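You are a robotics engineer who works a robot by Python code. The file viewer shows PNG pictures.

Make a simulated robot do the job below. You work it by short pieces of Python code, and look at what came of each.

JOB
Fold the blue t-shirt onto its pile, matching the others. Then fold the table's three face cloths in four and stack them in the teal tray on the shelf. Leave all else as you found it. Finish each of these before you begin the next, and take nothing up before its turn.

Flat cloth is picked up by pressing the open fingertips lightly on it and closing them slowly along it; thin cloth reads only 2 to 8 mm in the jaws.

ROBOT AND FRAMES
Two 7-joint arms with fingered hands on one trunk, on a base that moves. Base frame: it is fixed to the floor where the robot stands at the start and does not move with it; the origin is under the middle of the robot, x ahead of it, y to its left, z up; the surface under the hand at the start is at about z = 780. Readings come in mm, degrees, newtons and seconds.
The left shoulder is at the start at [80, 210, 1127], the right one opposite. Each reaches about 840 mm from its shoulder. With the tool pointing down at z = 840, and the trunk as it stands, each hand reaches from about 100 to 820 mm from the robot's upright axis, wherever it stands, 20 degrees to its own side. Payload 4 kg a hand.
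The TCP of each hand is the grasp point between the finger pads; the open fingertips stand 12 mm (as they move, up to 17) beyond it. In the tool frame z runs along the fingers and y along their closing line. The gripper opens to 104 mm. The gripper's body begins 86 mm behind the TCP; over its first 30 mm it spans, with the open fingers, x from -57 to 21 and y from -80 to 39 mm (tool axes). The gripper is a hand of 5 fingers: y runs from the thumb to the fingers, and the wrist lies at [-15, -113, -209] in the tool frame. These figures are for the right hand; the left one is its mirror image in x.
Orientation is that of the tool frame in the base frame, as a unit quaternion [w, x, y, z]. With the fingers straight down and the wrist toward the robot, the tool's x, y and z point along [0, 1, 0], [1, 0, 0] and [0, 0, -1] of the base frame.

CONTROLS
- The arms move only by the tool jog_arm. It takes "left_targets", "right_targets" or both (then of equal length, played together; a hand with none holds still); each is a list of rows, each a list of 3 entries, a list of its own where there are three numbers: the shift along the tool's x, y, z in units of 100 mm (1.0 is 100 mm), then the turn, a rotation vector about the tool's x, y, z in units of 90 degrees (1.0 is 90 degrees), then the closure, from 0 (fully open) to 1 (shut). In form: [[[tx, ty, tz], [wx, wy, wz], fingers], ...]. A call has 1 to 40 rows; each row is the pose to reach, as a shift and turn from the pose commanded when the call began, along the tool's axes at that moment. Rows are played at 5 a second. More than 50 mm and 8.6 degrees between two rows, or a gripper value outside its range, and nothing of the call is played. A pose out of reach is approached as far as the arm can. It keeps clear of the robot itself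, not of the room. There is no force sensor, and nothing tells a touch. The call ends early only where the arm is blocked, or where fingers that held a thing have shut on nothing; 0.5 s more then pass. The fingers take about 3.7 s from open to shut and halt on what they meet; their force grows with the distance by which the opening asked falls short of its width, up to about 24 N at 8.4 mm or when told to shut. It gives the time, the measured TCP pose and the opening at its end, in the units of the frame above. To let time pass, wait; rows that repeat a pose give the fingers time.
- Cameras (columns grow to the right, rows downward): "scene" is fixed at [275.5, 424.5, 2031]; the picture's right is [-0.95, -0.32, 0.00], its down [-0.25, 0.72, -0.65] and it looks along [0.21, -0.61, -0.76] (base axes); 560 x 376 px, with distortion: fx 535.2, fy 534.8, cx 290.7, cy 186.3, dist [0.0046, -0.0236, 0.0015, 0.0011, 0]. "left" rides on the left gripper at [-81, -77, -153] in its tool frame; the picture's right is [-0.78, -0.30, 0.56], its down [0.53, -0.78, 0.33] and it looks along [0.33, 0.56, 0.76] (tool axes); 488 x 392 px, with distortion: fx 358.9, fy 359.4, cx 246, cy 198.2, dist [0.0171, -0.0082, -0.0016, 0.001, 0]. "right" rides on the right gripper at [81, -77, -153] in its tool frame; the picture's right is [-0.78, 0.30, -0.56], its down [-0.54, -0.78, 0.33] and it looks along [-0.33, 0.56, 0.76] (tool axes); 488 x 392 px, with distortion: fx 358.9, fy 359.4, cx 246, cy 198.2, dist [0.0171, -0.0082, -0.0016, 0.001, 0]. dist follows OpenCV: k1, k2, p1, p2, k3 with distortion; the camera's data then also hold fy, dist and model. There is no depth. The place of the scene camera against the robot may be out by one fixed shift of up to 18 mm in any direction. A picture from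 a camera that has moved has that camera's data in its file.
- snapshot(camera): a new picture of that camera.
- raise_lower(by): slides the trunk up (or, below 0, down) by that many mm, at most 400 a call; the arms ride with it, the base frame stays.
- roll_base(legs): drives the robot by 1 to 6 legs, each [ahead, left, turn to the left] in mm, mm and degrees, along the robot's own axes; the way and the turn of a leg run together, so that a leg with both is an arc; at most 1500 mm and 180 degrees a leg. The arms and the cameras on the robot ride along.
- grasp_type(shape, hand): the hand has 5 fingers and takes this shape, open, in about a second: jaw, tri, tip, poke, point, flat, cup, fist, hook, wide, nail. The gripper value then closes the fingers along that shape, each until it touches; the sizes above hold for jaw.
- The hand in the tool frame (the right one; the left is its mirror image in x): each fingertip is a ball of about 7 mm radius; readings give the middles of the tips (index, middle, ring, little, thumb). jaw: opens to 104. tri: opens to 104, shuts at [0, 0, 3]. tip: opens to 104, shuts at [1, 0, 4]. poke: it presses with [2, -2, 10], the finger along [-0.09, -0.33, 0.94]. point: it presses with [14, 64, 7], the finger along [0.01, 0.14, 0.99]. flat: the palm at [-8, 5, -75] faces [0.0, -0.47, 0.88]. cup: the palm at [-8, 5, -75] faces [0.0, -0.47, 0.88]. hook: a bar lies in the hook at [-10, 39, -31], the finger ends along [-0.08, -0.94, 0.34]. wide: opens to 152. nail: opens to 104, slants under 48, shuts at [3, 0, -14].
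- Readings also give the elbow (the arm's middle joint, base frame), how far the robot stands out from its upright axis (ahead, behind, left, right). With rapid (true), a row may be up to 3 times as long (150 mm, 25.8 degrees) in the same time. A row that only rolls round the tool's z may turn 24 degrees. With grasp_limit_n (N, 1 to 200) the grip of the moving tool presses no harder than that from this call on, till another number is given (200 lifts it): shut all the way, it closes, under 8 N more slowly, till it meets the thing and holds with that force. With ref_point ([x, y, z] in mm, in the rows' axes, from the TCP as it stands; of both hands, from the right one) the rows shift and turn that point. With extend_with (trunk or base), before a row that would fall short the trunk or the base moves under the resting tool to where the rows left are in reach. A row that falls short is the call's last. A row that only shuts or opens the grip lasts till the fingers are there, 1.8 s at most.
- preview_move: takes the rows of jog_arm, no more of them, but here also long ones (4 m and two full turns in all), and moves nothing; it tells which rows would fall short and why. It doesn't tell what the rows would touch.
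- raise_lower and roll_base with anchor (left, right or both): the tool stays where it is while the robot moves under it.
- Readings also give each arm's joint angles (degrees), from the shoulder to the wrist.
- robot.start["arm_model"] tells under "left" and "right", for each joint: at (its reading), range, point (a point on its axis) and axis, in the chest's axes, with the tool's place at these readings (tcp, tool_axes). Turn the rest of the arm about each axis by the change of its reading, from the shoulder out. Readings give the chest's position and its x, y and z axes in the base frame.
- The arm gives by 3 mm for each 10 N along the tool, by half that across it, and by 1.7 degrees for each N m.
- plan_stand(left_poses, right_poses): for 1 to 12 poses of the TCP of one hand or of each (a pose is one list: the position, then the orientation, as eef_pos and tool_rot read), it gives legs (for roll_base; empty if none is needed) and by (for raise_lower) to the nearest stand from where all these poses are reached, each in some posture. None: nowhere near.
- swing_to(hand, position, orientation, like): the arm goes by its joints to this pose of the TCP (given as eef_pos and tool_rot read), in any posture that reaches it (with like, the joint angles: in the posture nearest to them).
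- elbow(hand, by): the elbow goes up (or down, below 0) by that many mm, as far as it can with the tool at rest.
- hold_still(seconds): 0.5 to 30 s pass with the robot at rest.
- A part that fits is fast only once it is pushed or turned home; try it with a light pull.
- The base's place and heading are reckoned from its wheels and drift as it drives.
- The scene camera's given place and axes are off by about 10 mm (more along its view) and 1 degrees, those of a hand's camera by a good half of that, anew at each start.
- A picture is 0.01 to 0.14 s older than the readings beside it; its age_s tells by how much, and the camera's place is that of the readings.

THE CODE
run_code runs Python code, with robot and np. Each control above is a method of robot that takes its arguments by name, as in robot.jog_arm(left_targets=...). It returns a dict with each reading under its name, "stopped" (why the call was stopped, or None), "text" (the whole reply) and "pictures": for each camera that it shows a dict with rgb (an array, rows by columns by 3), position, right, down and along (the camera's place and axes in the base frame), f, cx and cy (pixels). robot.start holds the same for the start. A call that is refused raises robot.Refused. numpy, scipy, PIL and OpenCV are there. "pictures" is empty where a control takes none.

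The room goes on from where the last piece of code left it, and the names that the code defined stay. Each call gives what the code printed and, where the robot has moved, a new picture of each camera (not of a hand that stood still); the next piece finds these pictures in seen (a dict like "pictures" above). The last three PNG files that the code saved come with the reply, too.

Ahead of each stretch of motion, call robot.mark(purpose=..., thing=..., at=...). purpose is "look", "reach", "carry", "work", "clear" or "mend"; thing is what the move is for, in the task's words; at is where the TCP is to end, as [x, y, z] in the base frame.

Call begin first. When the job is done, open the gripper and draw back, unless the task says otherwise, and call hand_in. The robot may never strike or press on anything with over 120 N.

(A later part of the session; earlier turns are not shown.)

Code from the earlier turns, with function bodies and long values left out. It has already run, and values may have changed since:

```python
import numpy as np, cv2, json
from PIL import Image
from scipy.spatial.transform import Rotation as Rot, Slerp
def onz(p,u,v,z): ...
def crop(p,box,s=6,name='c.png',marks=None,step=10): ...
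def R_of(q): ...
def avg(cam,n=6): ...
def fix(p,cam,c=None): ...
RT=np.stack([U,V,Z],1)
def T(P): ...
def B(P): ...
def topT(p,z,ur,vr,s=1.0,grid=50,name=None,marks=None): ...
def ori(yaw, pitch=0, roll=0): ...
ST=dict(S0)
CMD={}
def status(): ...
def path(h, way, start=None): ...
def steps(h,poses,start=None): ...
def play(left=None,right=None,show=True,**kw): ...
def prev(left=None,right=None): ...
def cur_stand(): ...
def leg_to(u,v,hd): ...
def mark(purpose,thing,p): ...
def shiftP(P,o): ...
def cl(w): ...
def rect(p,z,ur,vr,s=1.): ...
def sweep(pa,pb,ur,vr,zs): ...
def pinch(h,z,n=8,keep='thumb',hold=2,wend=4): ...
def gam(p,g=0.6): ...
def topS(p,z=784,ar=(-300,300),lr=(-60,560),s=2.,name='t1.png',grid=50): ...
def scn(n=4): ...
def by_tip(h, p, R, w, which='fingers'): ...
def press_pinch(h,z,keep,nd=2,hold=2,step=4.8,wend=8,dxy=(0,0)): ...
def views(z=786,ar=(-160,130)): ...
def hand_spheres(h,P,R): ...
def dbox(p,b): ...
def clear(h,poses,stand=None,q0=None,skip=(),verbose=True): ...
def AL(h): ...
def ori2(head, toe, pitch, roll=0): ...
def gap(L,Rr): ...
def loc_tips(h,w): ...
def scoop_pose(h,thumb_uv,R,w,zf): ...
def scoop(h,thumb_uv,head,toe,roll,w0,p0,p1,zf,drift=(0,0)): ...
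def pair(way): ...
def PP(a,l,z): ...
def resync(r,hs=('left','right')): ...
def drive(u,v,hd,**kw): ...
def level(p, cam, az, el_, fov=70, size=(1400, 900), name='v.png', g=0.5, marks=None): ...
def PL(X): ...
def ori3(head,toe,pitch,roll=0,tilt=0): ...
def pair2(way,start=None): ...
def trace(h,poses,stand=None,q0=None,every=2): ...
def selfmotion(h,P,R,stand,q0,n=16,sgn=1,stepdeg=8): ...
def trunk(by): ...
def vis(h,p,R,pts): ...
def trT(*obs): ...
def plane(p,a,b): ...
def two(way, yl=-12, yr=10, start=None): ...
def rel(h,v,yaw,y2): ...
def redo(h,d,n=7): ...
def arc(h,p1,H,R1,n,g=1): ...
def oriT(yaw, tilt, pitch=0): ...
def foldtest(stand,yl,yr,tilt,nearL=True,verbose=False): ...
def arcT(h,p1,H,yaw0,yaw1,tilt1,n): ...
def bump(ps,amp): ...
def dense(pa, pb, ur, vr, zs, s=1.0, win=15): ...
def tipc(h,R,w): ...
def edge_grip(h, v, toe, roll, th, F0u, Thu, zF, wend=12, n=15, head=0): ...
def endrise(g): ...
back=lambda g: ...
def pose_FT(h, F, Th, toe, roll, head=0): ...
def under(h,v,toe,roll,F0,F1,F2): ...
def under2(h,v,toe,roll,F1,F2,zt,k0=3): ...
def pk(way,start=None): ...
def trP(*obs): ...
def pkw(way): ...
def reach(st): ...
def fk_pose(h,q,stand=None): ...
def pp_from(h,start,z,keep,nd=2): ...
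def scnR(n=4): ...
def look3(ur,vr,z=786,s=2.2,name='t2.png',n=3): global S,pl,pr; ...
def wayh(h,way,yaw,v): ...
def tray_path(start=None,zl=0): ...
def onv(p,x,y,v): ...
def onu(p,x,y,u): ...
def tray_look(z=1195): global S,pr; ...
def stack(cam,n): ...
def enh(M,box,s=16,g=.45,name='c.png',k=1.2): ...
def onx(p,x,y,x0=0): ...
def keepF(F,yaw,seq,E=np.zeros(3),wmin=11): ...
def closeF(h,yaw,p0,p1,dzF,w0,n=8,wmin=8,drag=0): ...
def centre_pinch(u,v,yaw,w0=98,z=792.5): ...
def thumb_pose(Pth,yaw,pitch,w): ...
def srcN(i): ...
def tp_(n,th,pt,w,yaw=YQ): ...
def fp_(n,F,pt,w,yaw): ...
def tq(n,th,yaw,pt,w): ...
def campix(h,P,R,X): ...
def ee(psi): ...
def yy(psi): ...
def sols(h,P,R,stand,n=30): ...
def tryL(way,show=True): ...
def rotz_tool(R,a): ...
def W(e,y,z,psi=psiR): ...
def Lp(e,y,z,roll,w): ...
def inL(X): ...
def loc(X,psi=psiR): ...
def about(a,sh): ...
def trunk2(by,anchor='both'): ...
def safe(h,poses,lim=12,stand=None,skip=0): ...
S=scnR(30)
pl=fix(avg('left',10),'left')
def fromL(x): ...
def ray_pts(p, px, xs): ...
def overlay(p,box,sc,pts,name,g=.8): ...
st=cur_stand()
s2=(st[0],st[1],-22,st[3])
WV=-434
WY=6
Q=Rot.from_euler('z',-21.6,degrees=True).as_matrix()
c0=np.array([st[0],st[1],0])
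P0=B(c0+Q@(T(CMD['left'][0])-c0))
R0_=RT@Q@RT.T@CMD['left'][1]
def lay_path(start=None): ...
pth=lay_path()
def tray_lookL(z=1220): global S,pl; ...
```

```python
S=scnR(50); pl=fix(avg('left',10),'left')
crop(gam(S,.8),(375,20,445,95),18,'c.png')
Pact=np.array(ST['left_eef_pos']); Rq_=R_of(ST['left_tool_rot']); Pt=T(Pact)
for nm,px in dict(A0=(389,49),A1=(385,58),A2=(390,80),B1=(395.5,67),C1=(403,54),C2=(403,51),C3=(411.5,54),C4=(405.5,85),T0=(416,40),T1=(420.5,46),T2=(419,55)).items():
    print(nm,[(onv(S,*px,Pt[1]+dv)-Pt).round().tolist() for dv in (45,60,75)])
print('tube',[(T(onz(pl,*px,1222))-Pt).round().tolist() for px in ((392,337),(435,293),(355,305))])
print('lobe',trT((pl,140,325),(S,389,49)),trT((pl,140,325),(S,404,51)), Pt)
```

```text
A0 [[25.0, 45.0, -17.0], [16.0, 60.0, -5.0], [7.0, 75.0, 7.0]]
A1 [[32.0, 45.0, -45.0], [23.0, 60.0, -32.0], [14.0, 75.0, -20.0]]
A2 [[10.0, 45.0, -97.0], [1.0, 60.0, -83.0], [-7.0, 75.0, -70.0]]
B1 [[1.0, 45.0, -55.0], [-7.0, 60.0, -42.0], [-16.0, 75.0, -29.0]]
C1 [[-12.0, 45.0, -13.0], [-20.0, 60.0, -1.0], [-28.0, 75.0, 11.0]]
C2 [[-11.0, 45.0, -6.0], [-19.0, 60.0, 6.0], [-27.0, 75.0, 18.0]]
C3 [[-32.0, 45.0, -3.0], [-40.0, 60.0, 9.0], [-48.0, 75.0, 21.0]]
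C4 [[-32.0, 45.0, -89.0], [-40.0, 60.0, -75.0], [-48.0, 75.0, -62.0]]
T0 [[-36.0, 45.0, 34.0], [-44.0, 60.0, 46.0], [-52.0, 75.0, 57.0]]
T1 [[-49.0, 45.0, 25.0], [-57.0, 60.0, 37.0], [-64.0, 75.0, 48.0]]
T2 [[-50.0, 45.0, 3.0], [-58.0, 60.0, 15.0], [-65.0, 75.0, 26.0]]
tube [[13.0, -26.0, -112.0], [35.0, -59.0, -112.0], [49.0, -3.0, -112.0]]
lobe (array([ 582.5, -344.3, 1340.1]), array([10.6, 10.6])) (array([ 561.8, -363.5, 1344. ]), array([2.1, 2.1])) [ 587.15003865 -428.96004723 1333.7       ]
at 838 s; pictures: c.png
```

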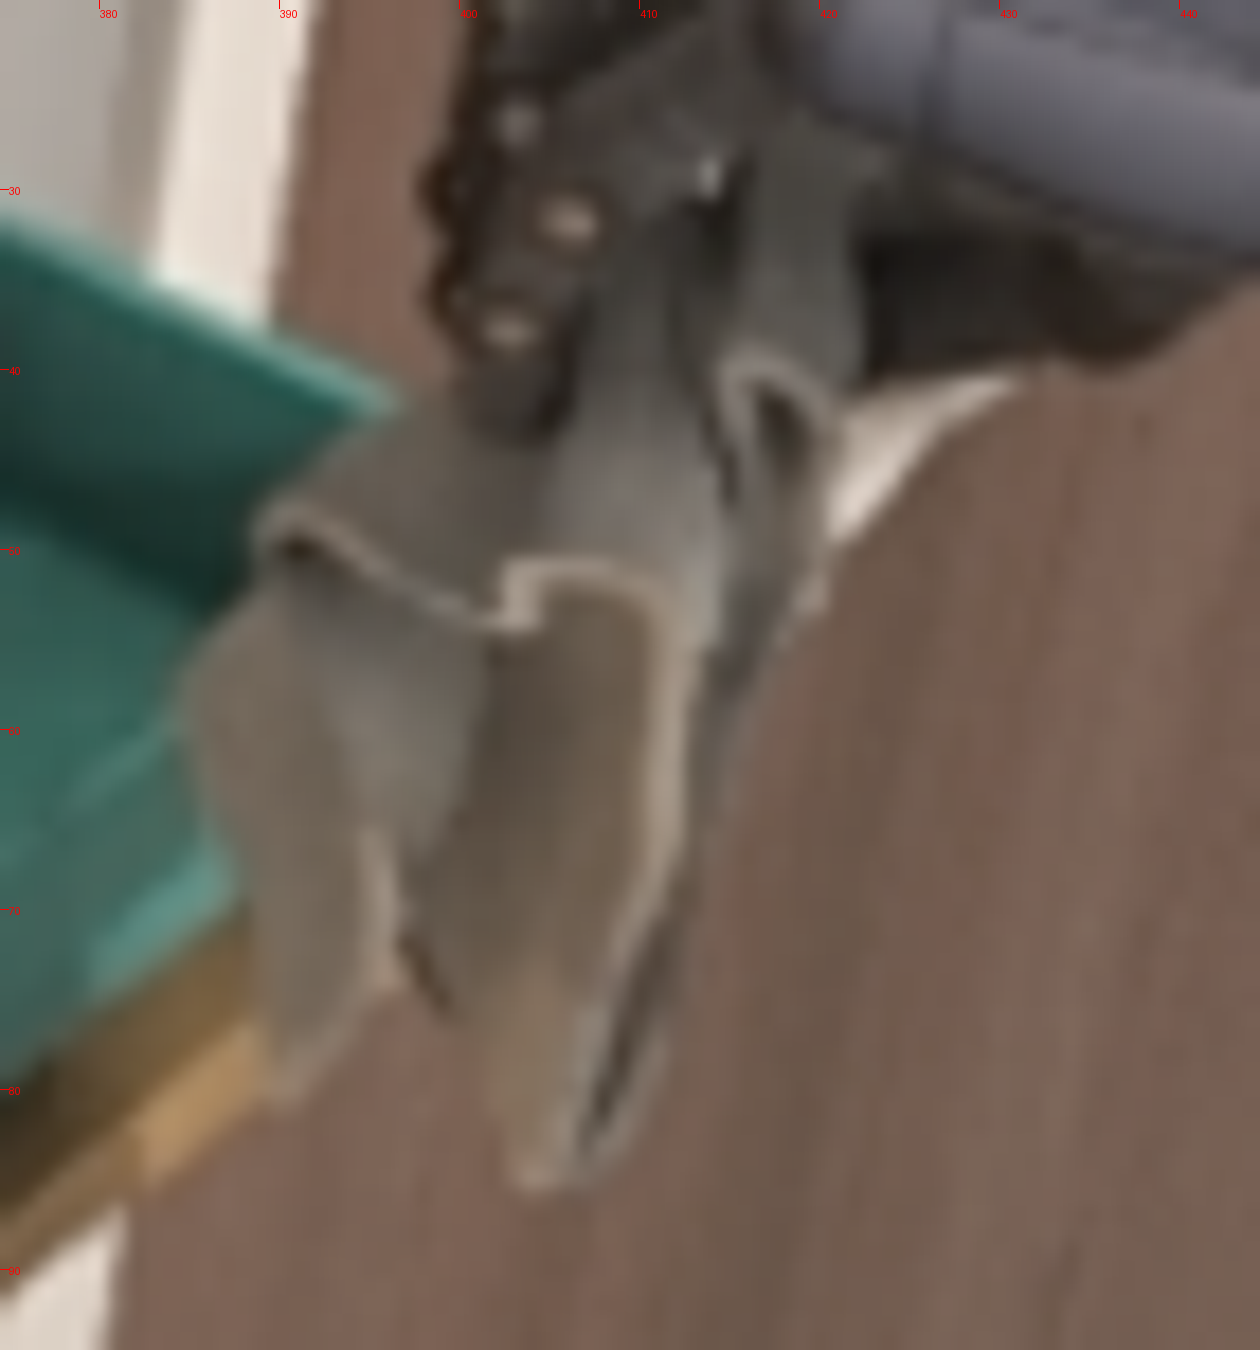

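```python
EL=np.array([2.2,5,0])
def lw(n,u,z,pt,g=1,v=None,yw=None): return (n,np.array([u,WV if v is None else v,z])-EL,ori(WY if yw is None else yw,pt),g)
WV=-433
p=path('left',[lw(4,612,1312,19),lw(4,664,1300,17),lw(4,714,1293,19),lw(4,765,1280,25),lw(3,798,1264,25),lw(3,814,1247,22)])
print(steps('left',p)); clear('left',p); ok=safe('left',p,15); print(gap(p,[(*CMD['right'],0)]))
rr=prev(left=p)
```

```text
(np.float64(14.7), np.float64(3.5))
left ik err 0.1 {'upper': (20, 17, 9)} q [-30.  83.  46.  50. -73. -61.  21.]
left least clearance (20, 'upper', 17, 9)
(320, 0, 7, 2)
every row is in reach
left fingertips at the last pose, as now bent (base frame): [[601.0, -722.0, 1249.0], [604.0, -703.0, 1249.0], [602.0, -685.0, 1250.0], [603.0, -671.0, 1262.0], [582.0, -714.0, 1246.0]]
at 838 s; pictures: scene
```

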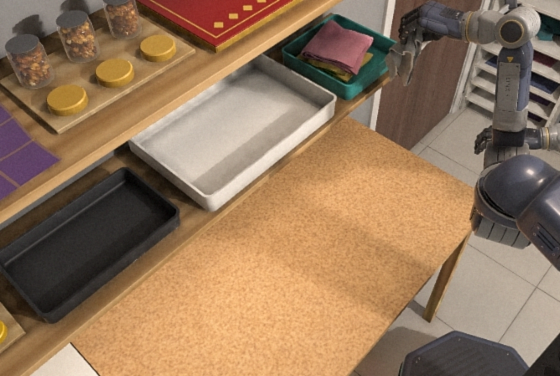

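```python
play(left=p[:12]); tray_lookL(); crop(gam(S,.7),(295,0,425,110),11,'c.png'); print(ST['left_joint angles'])
```

```text
t 840.7 stopped None base [  47. -309.] -22.5 chest z 1301.9
  left [ 713.6 -432.7 1293. ] err [1.8 5.3 0. ] 0.6 w 9.4 tip z [1286.4 1286.2 1288.5 1300.1 1283.7] elbow [ 353. -390. 1219.]
  right [ 380.6 -589.6  966.5] err [-0.4  0.2  1.2] 0.3 w 52.2 tip z [978.2 977.  979.8 991.6 935.5] elbow [ -93. -710. 1100.]
[-34.3, 77.4, 26.0, 70.3, -60.3, -85.3, 16.1]
at 841 s; pictures: scene, left, t2.png, d.png, c.png
```

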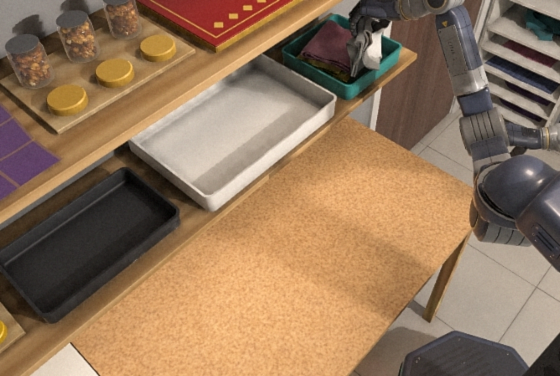

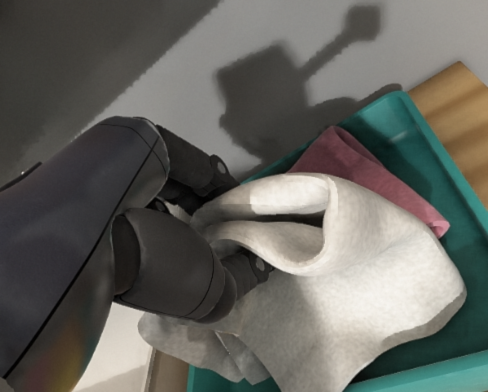

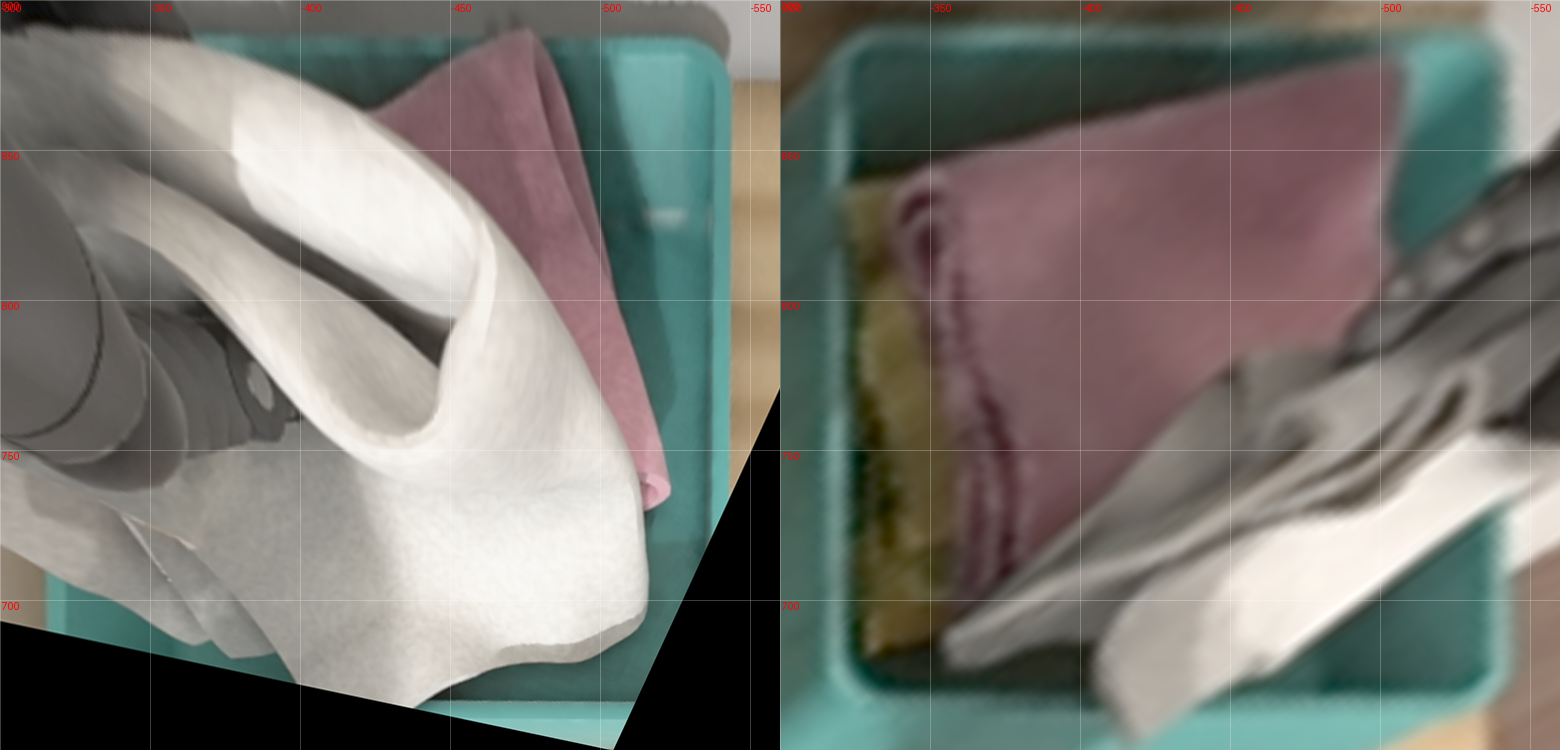

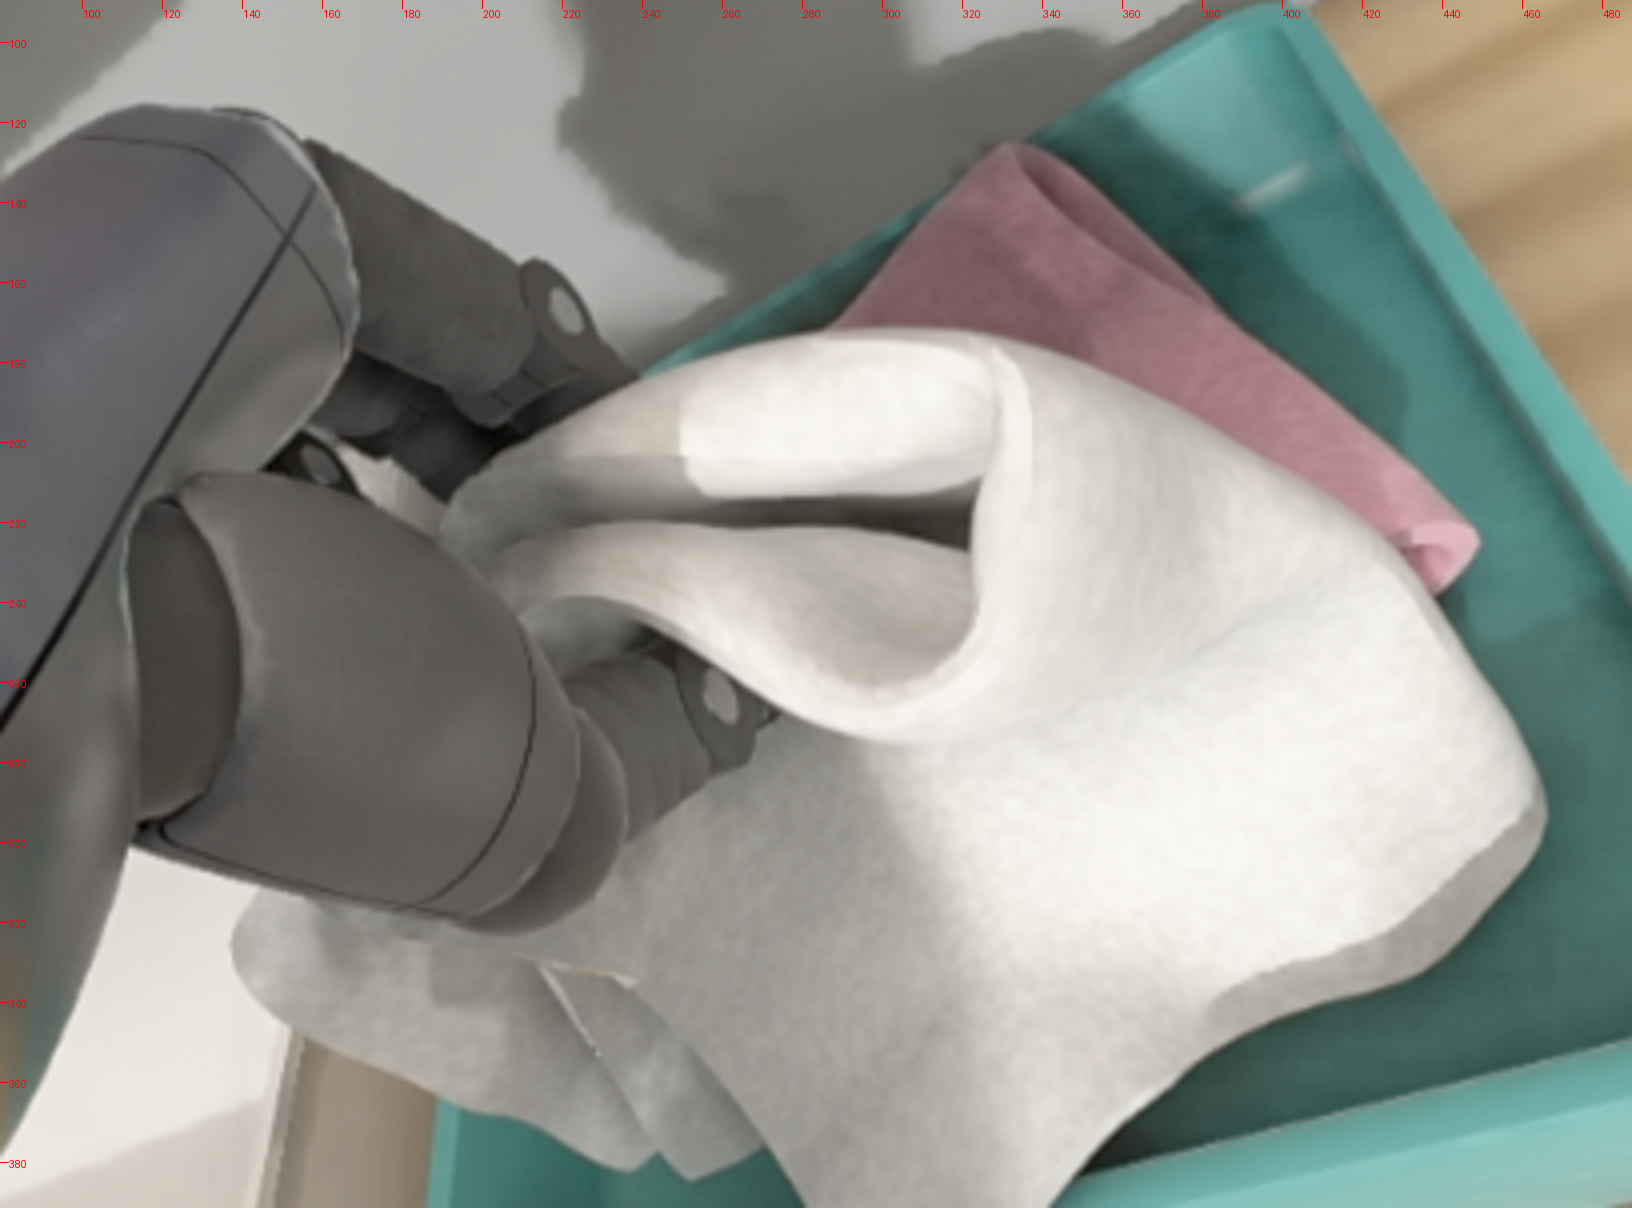

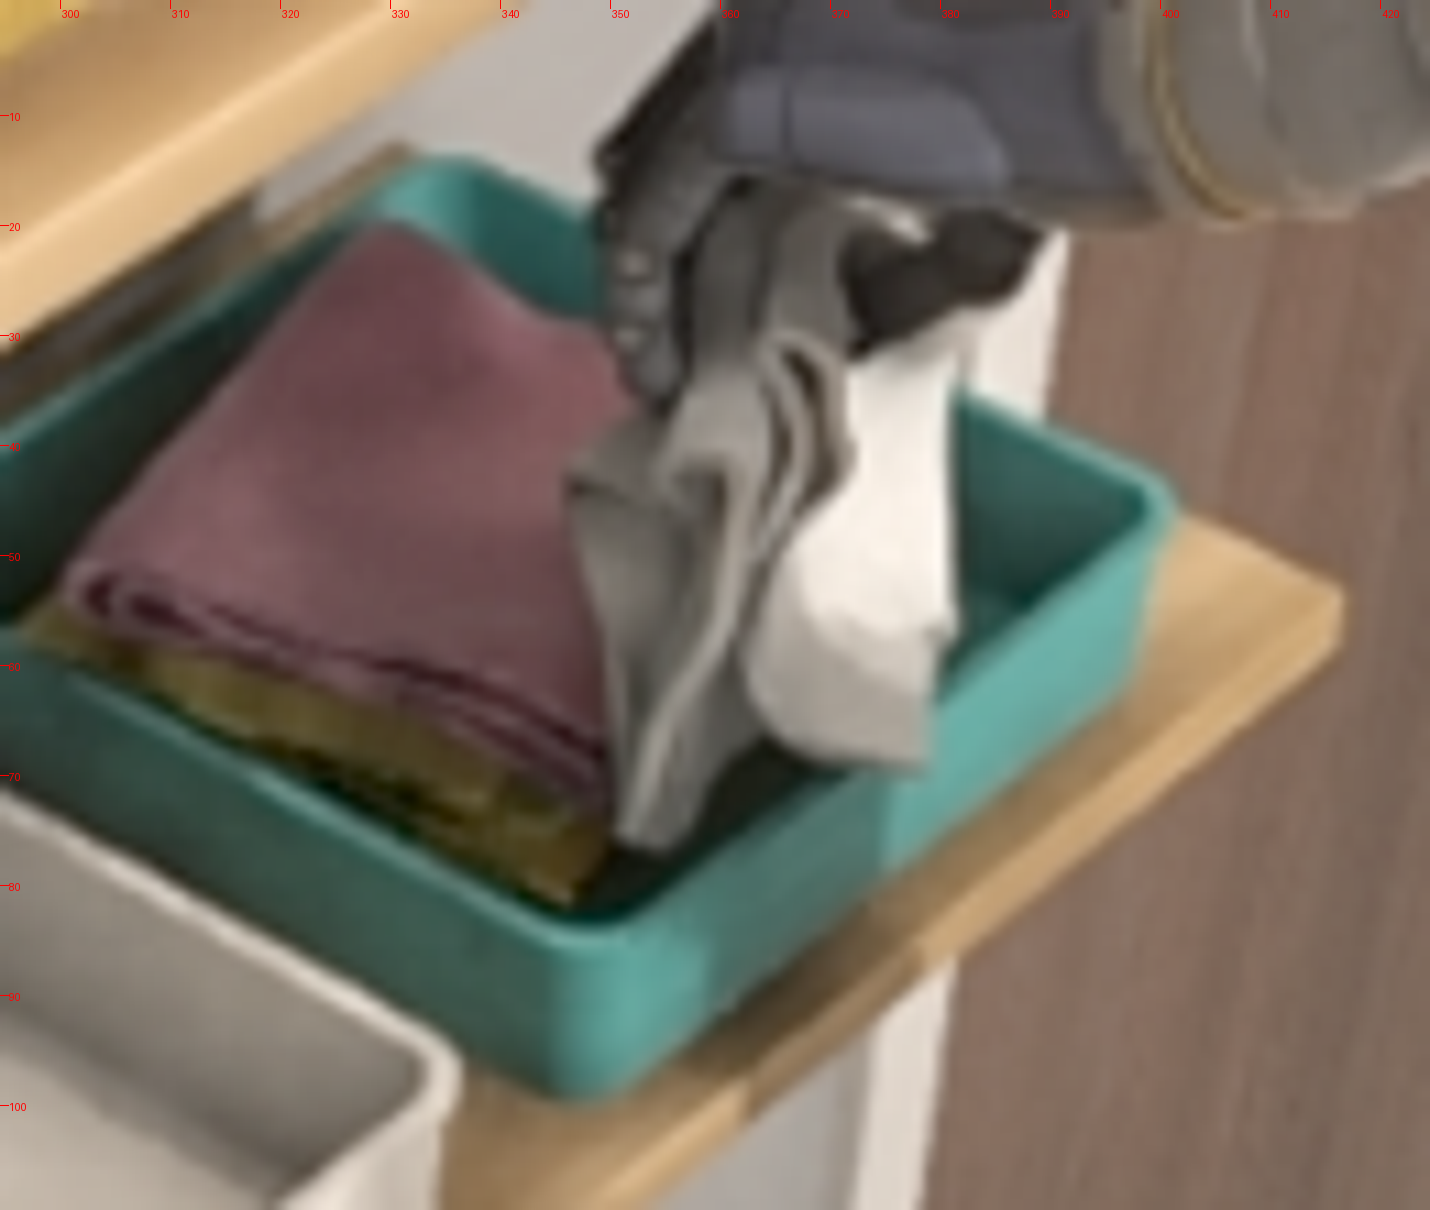

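```python
S=scnR(30)
for nm,ob in [('F inner corner',((pl,236,381),(S,352,76))),('T inner corner',((pl,252,384),(S,356,76))),('tube bottom',((pl,465,293),(S,381,33))),('tube bottom b',((pl,465,293),(S,381,45))),('ply step',((pl,382,340),(S,381,57))),('stiff F',((pl,139,325),(S,356,42))),('pink FR',((pl,333,126),(S,329.5,20)))]:
    print(nm,trT(*ob))
print('top corner',[T(onz(S,378.5,69,z)).round() for z in (1222,1230)])
print('tube end',[T(onz(pl,465,293,z)).round() for z in (1195,1205,1215,1225)])
print('pink NR',[T(onz(pl,448,224,z)).round() for z in (1215,1225)])
```

```text
F inner corner (array([ 688.1, -359.9, 1215.9]), array([0., 0.]))
T inner corner (array([ 684.4, -370.7, 1211.8]), array([0.5, 0.5]))
tube bottom (array([ 701. , -512.2, 1241.6]), array([16.2, 16.2]))
tube bottom b (array([ 705.8, -512.2, 1210.9]), array([6.3, 6.3]))
ply step (array([ 681.9, -466.5, 1217.5]), array([2.7, 2.7]))
stiff F (array([ 690.4, -367. , 1307.5]), array([0.7, 0.7]))
pink FR (array([ 860.8, -482.5, 1237.9]), array([0.2, 0.2]))
top corner [array([ 652., -417., 1222.]), array([ 646., -408., 1230.])]
tube end [array([ 707., -512., 1195.]), array([ 702., -513., 1205.]), array([ 697., -514., 1215.]), array([ 692., -514., 1225.])]
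pink NR [array([ 740., -523., 1215.]), array([ 733., -523., 1225.])]
at 841 s; pictures: none, as the robot has not moved
```

```python
p=path('left',[lw(4,760,1287,26),lw(3,786,1272,26),lw(4,806,1250,23)])
print(steps('left',p)); ok=safe('left',p,15)
rr=prev(left=p)
if ok and 'every row' in rr['text']:
    play(left=p); tray_lookL(1232); crop(gam(S,.7),(285,0,405,100),12,'c.png')
```

```text
(np.float64(15.3), np.float64(1.8))
left least clearance (23, 'upper', 7, 9)
every row is in reach
left fingertips at the last pose, as now bent (base frame): [[594.0, -719.0, 1253.0], [596.0, -700.0, 1252.0], [594.0, -682.0, 1253.0], [595.0, -668.0, 1265.0], [574.0, -710.0, 1248.0]]
t 843.6 stopped None base [  47. -309.] -22.5 chest z 1301.9
  left [ 805.9 -431.2 1250.2] err [2.1 6.8 0.2] 0.7 w 9.8 tip z [1244.9 1244.5 1246.4 1257.8 1240.6] elbow [ 391. -361. 1214.]
  right [ 380.6 -589.6  966.4] err [-0.4  0.2  1.1] 0.3 w 52.2 tip z [978.1 976.9 979.7 991.5 935.4] elbow [ -93. -710. 1100.]
at 844 s; pictures: scene, left, t2.png, d.png, c.png
```

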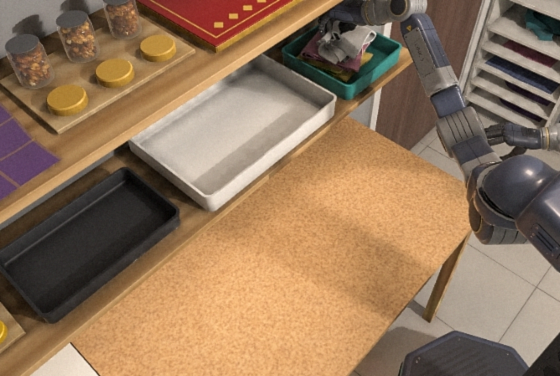

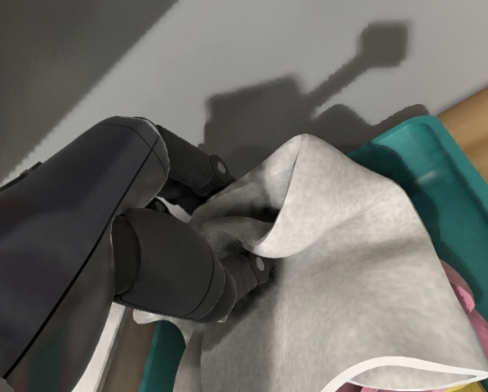

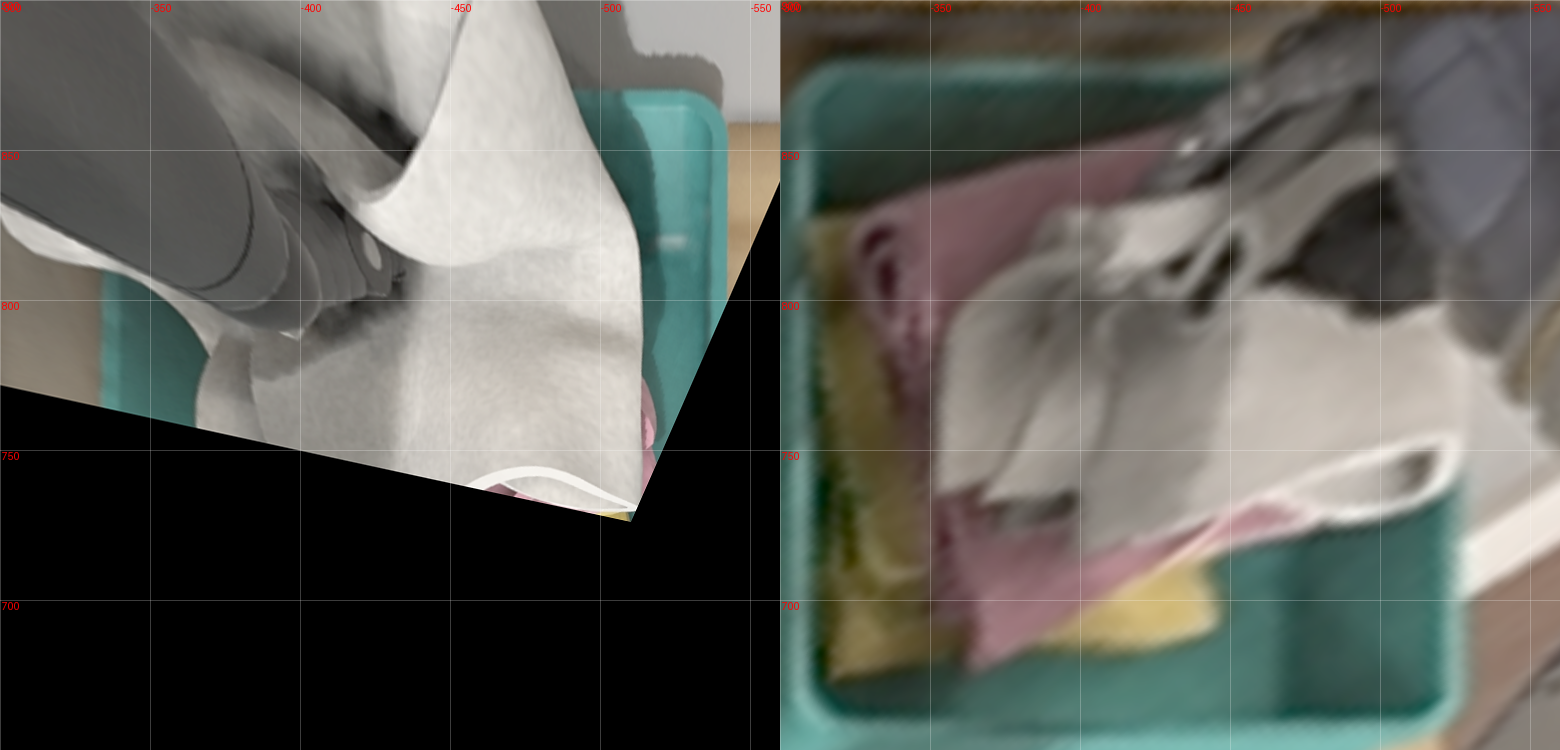

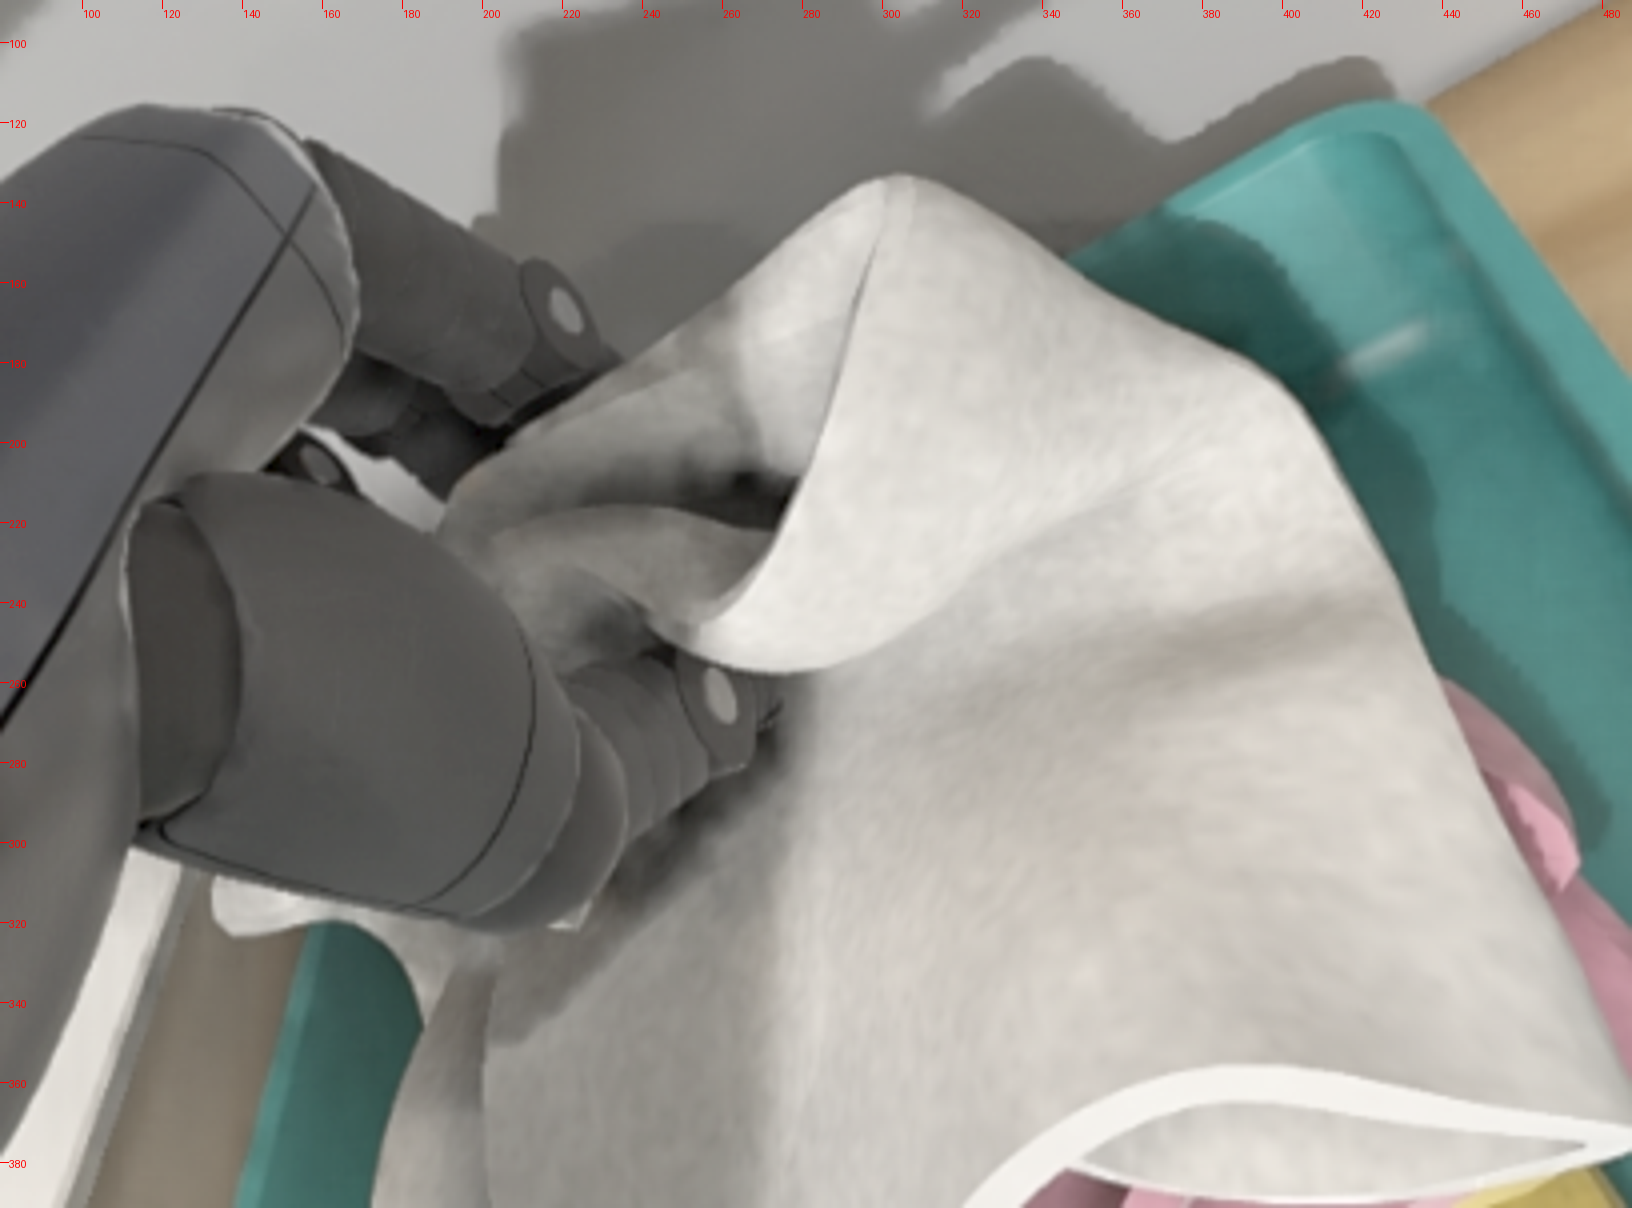

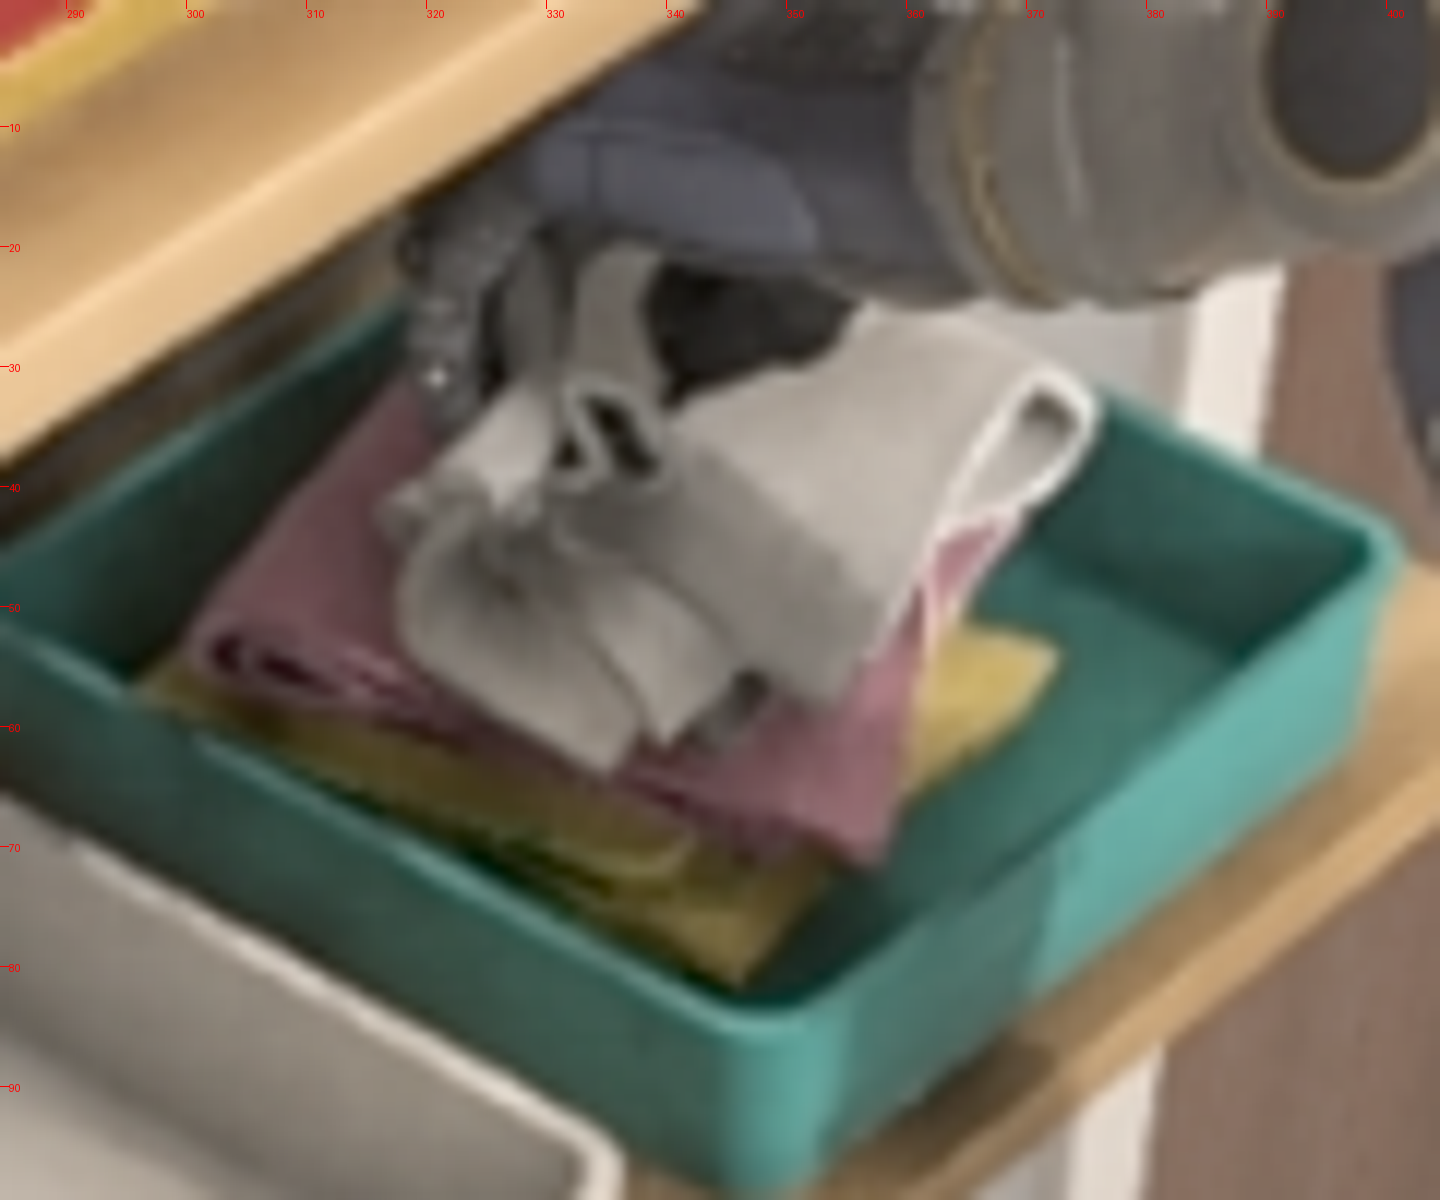

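```python
status()
tray_lookL(1232)
crop(gam(S,.7),(285,0,405,100),10,'c.png')
```

```text
t 843.6 stopped None base [  47. -309.] -22.5 chest z 1301.9
  left [ 805.9 -431.2 1250.2] err [2.1 6.8 0.2] 0.7 w 9.8 tip z [1244.9 1244.5 1246.4 1257.8 1240.6] elbow [ 391. -361. 1214.]
  right [ 380.6 -589.6  966.4] err [-0.4  0.2  1.1] 0.3 w 52.2 tip z [978.1 976.9 979.7 991.5 935.4] elbow [ -93. -710. 1100.]
at 844 s; pictures: t2.png, d.png, c.png
```

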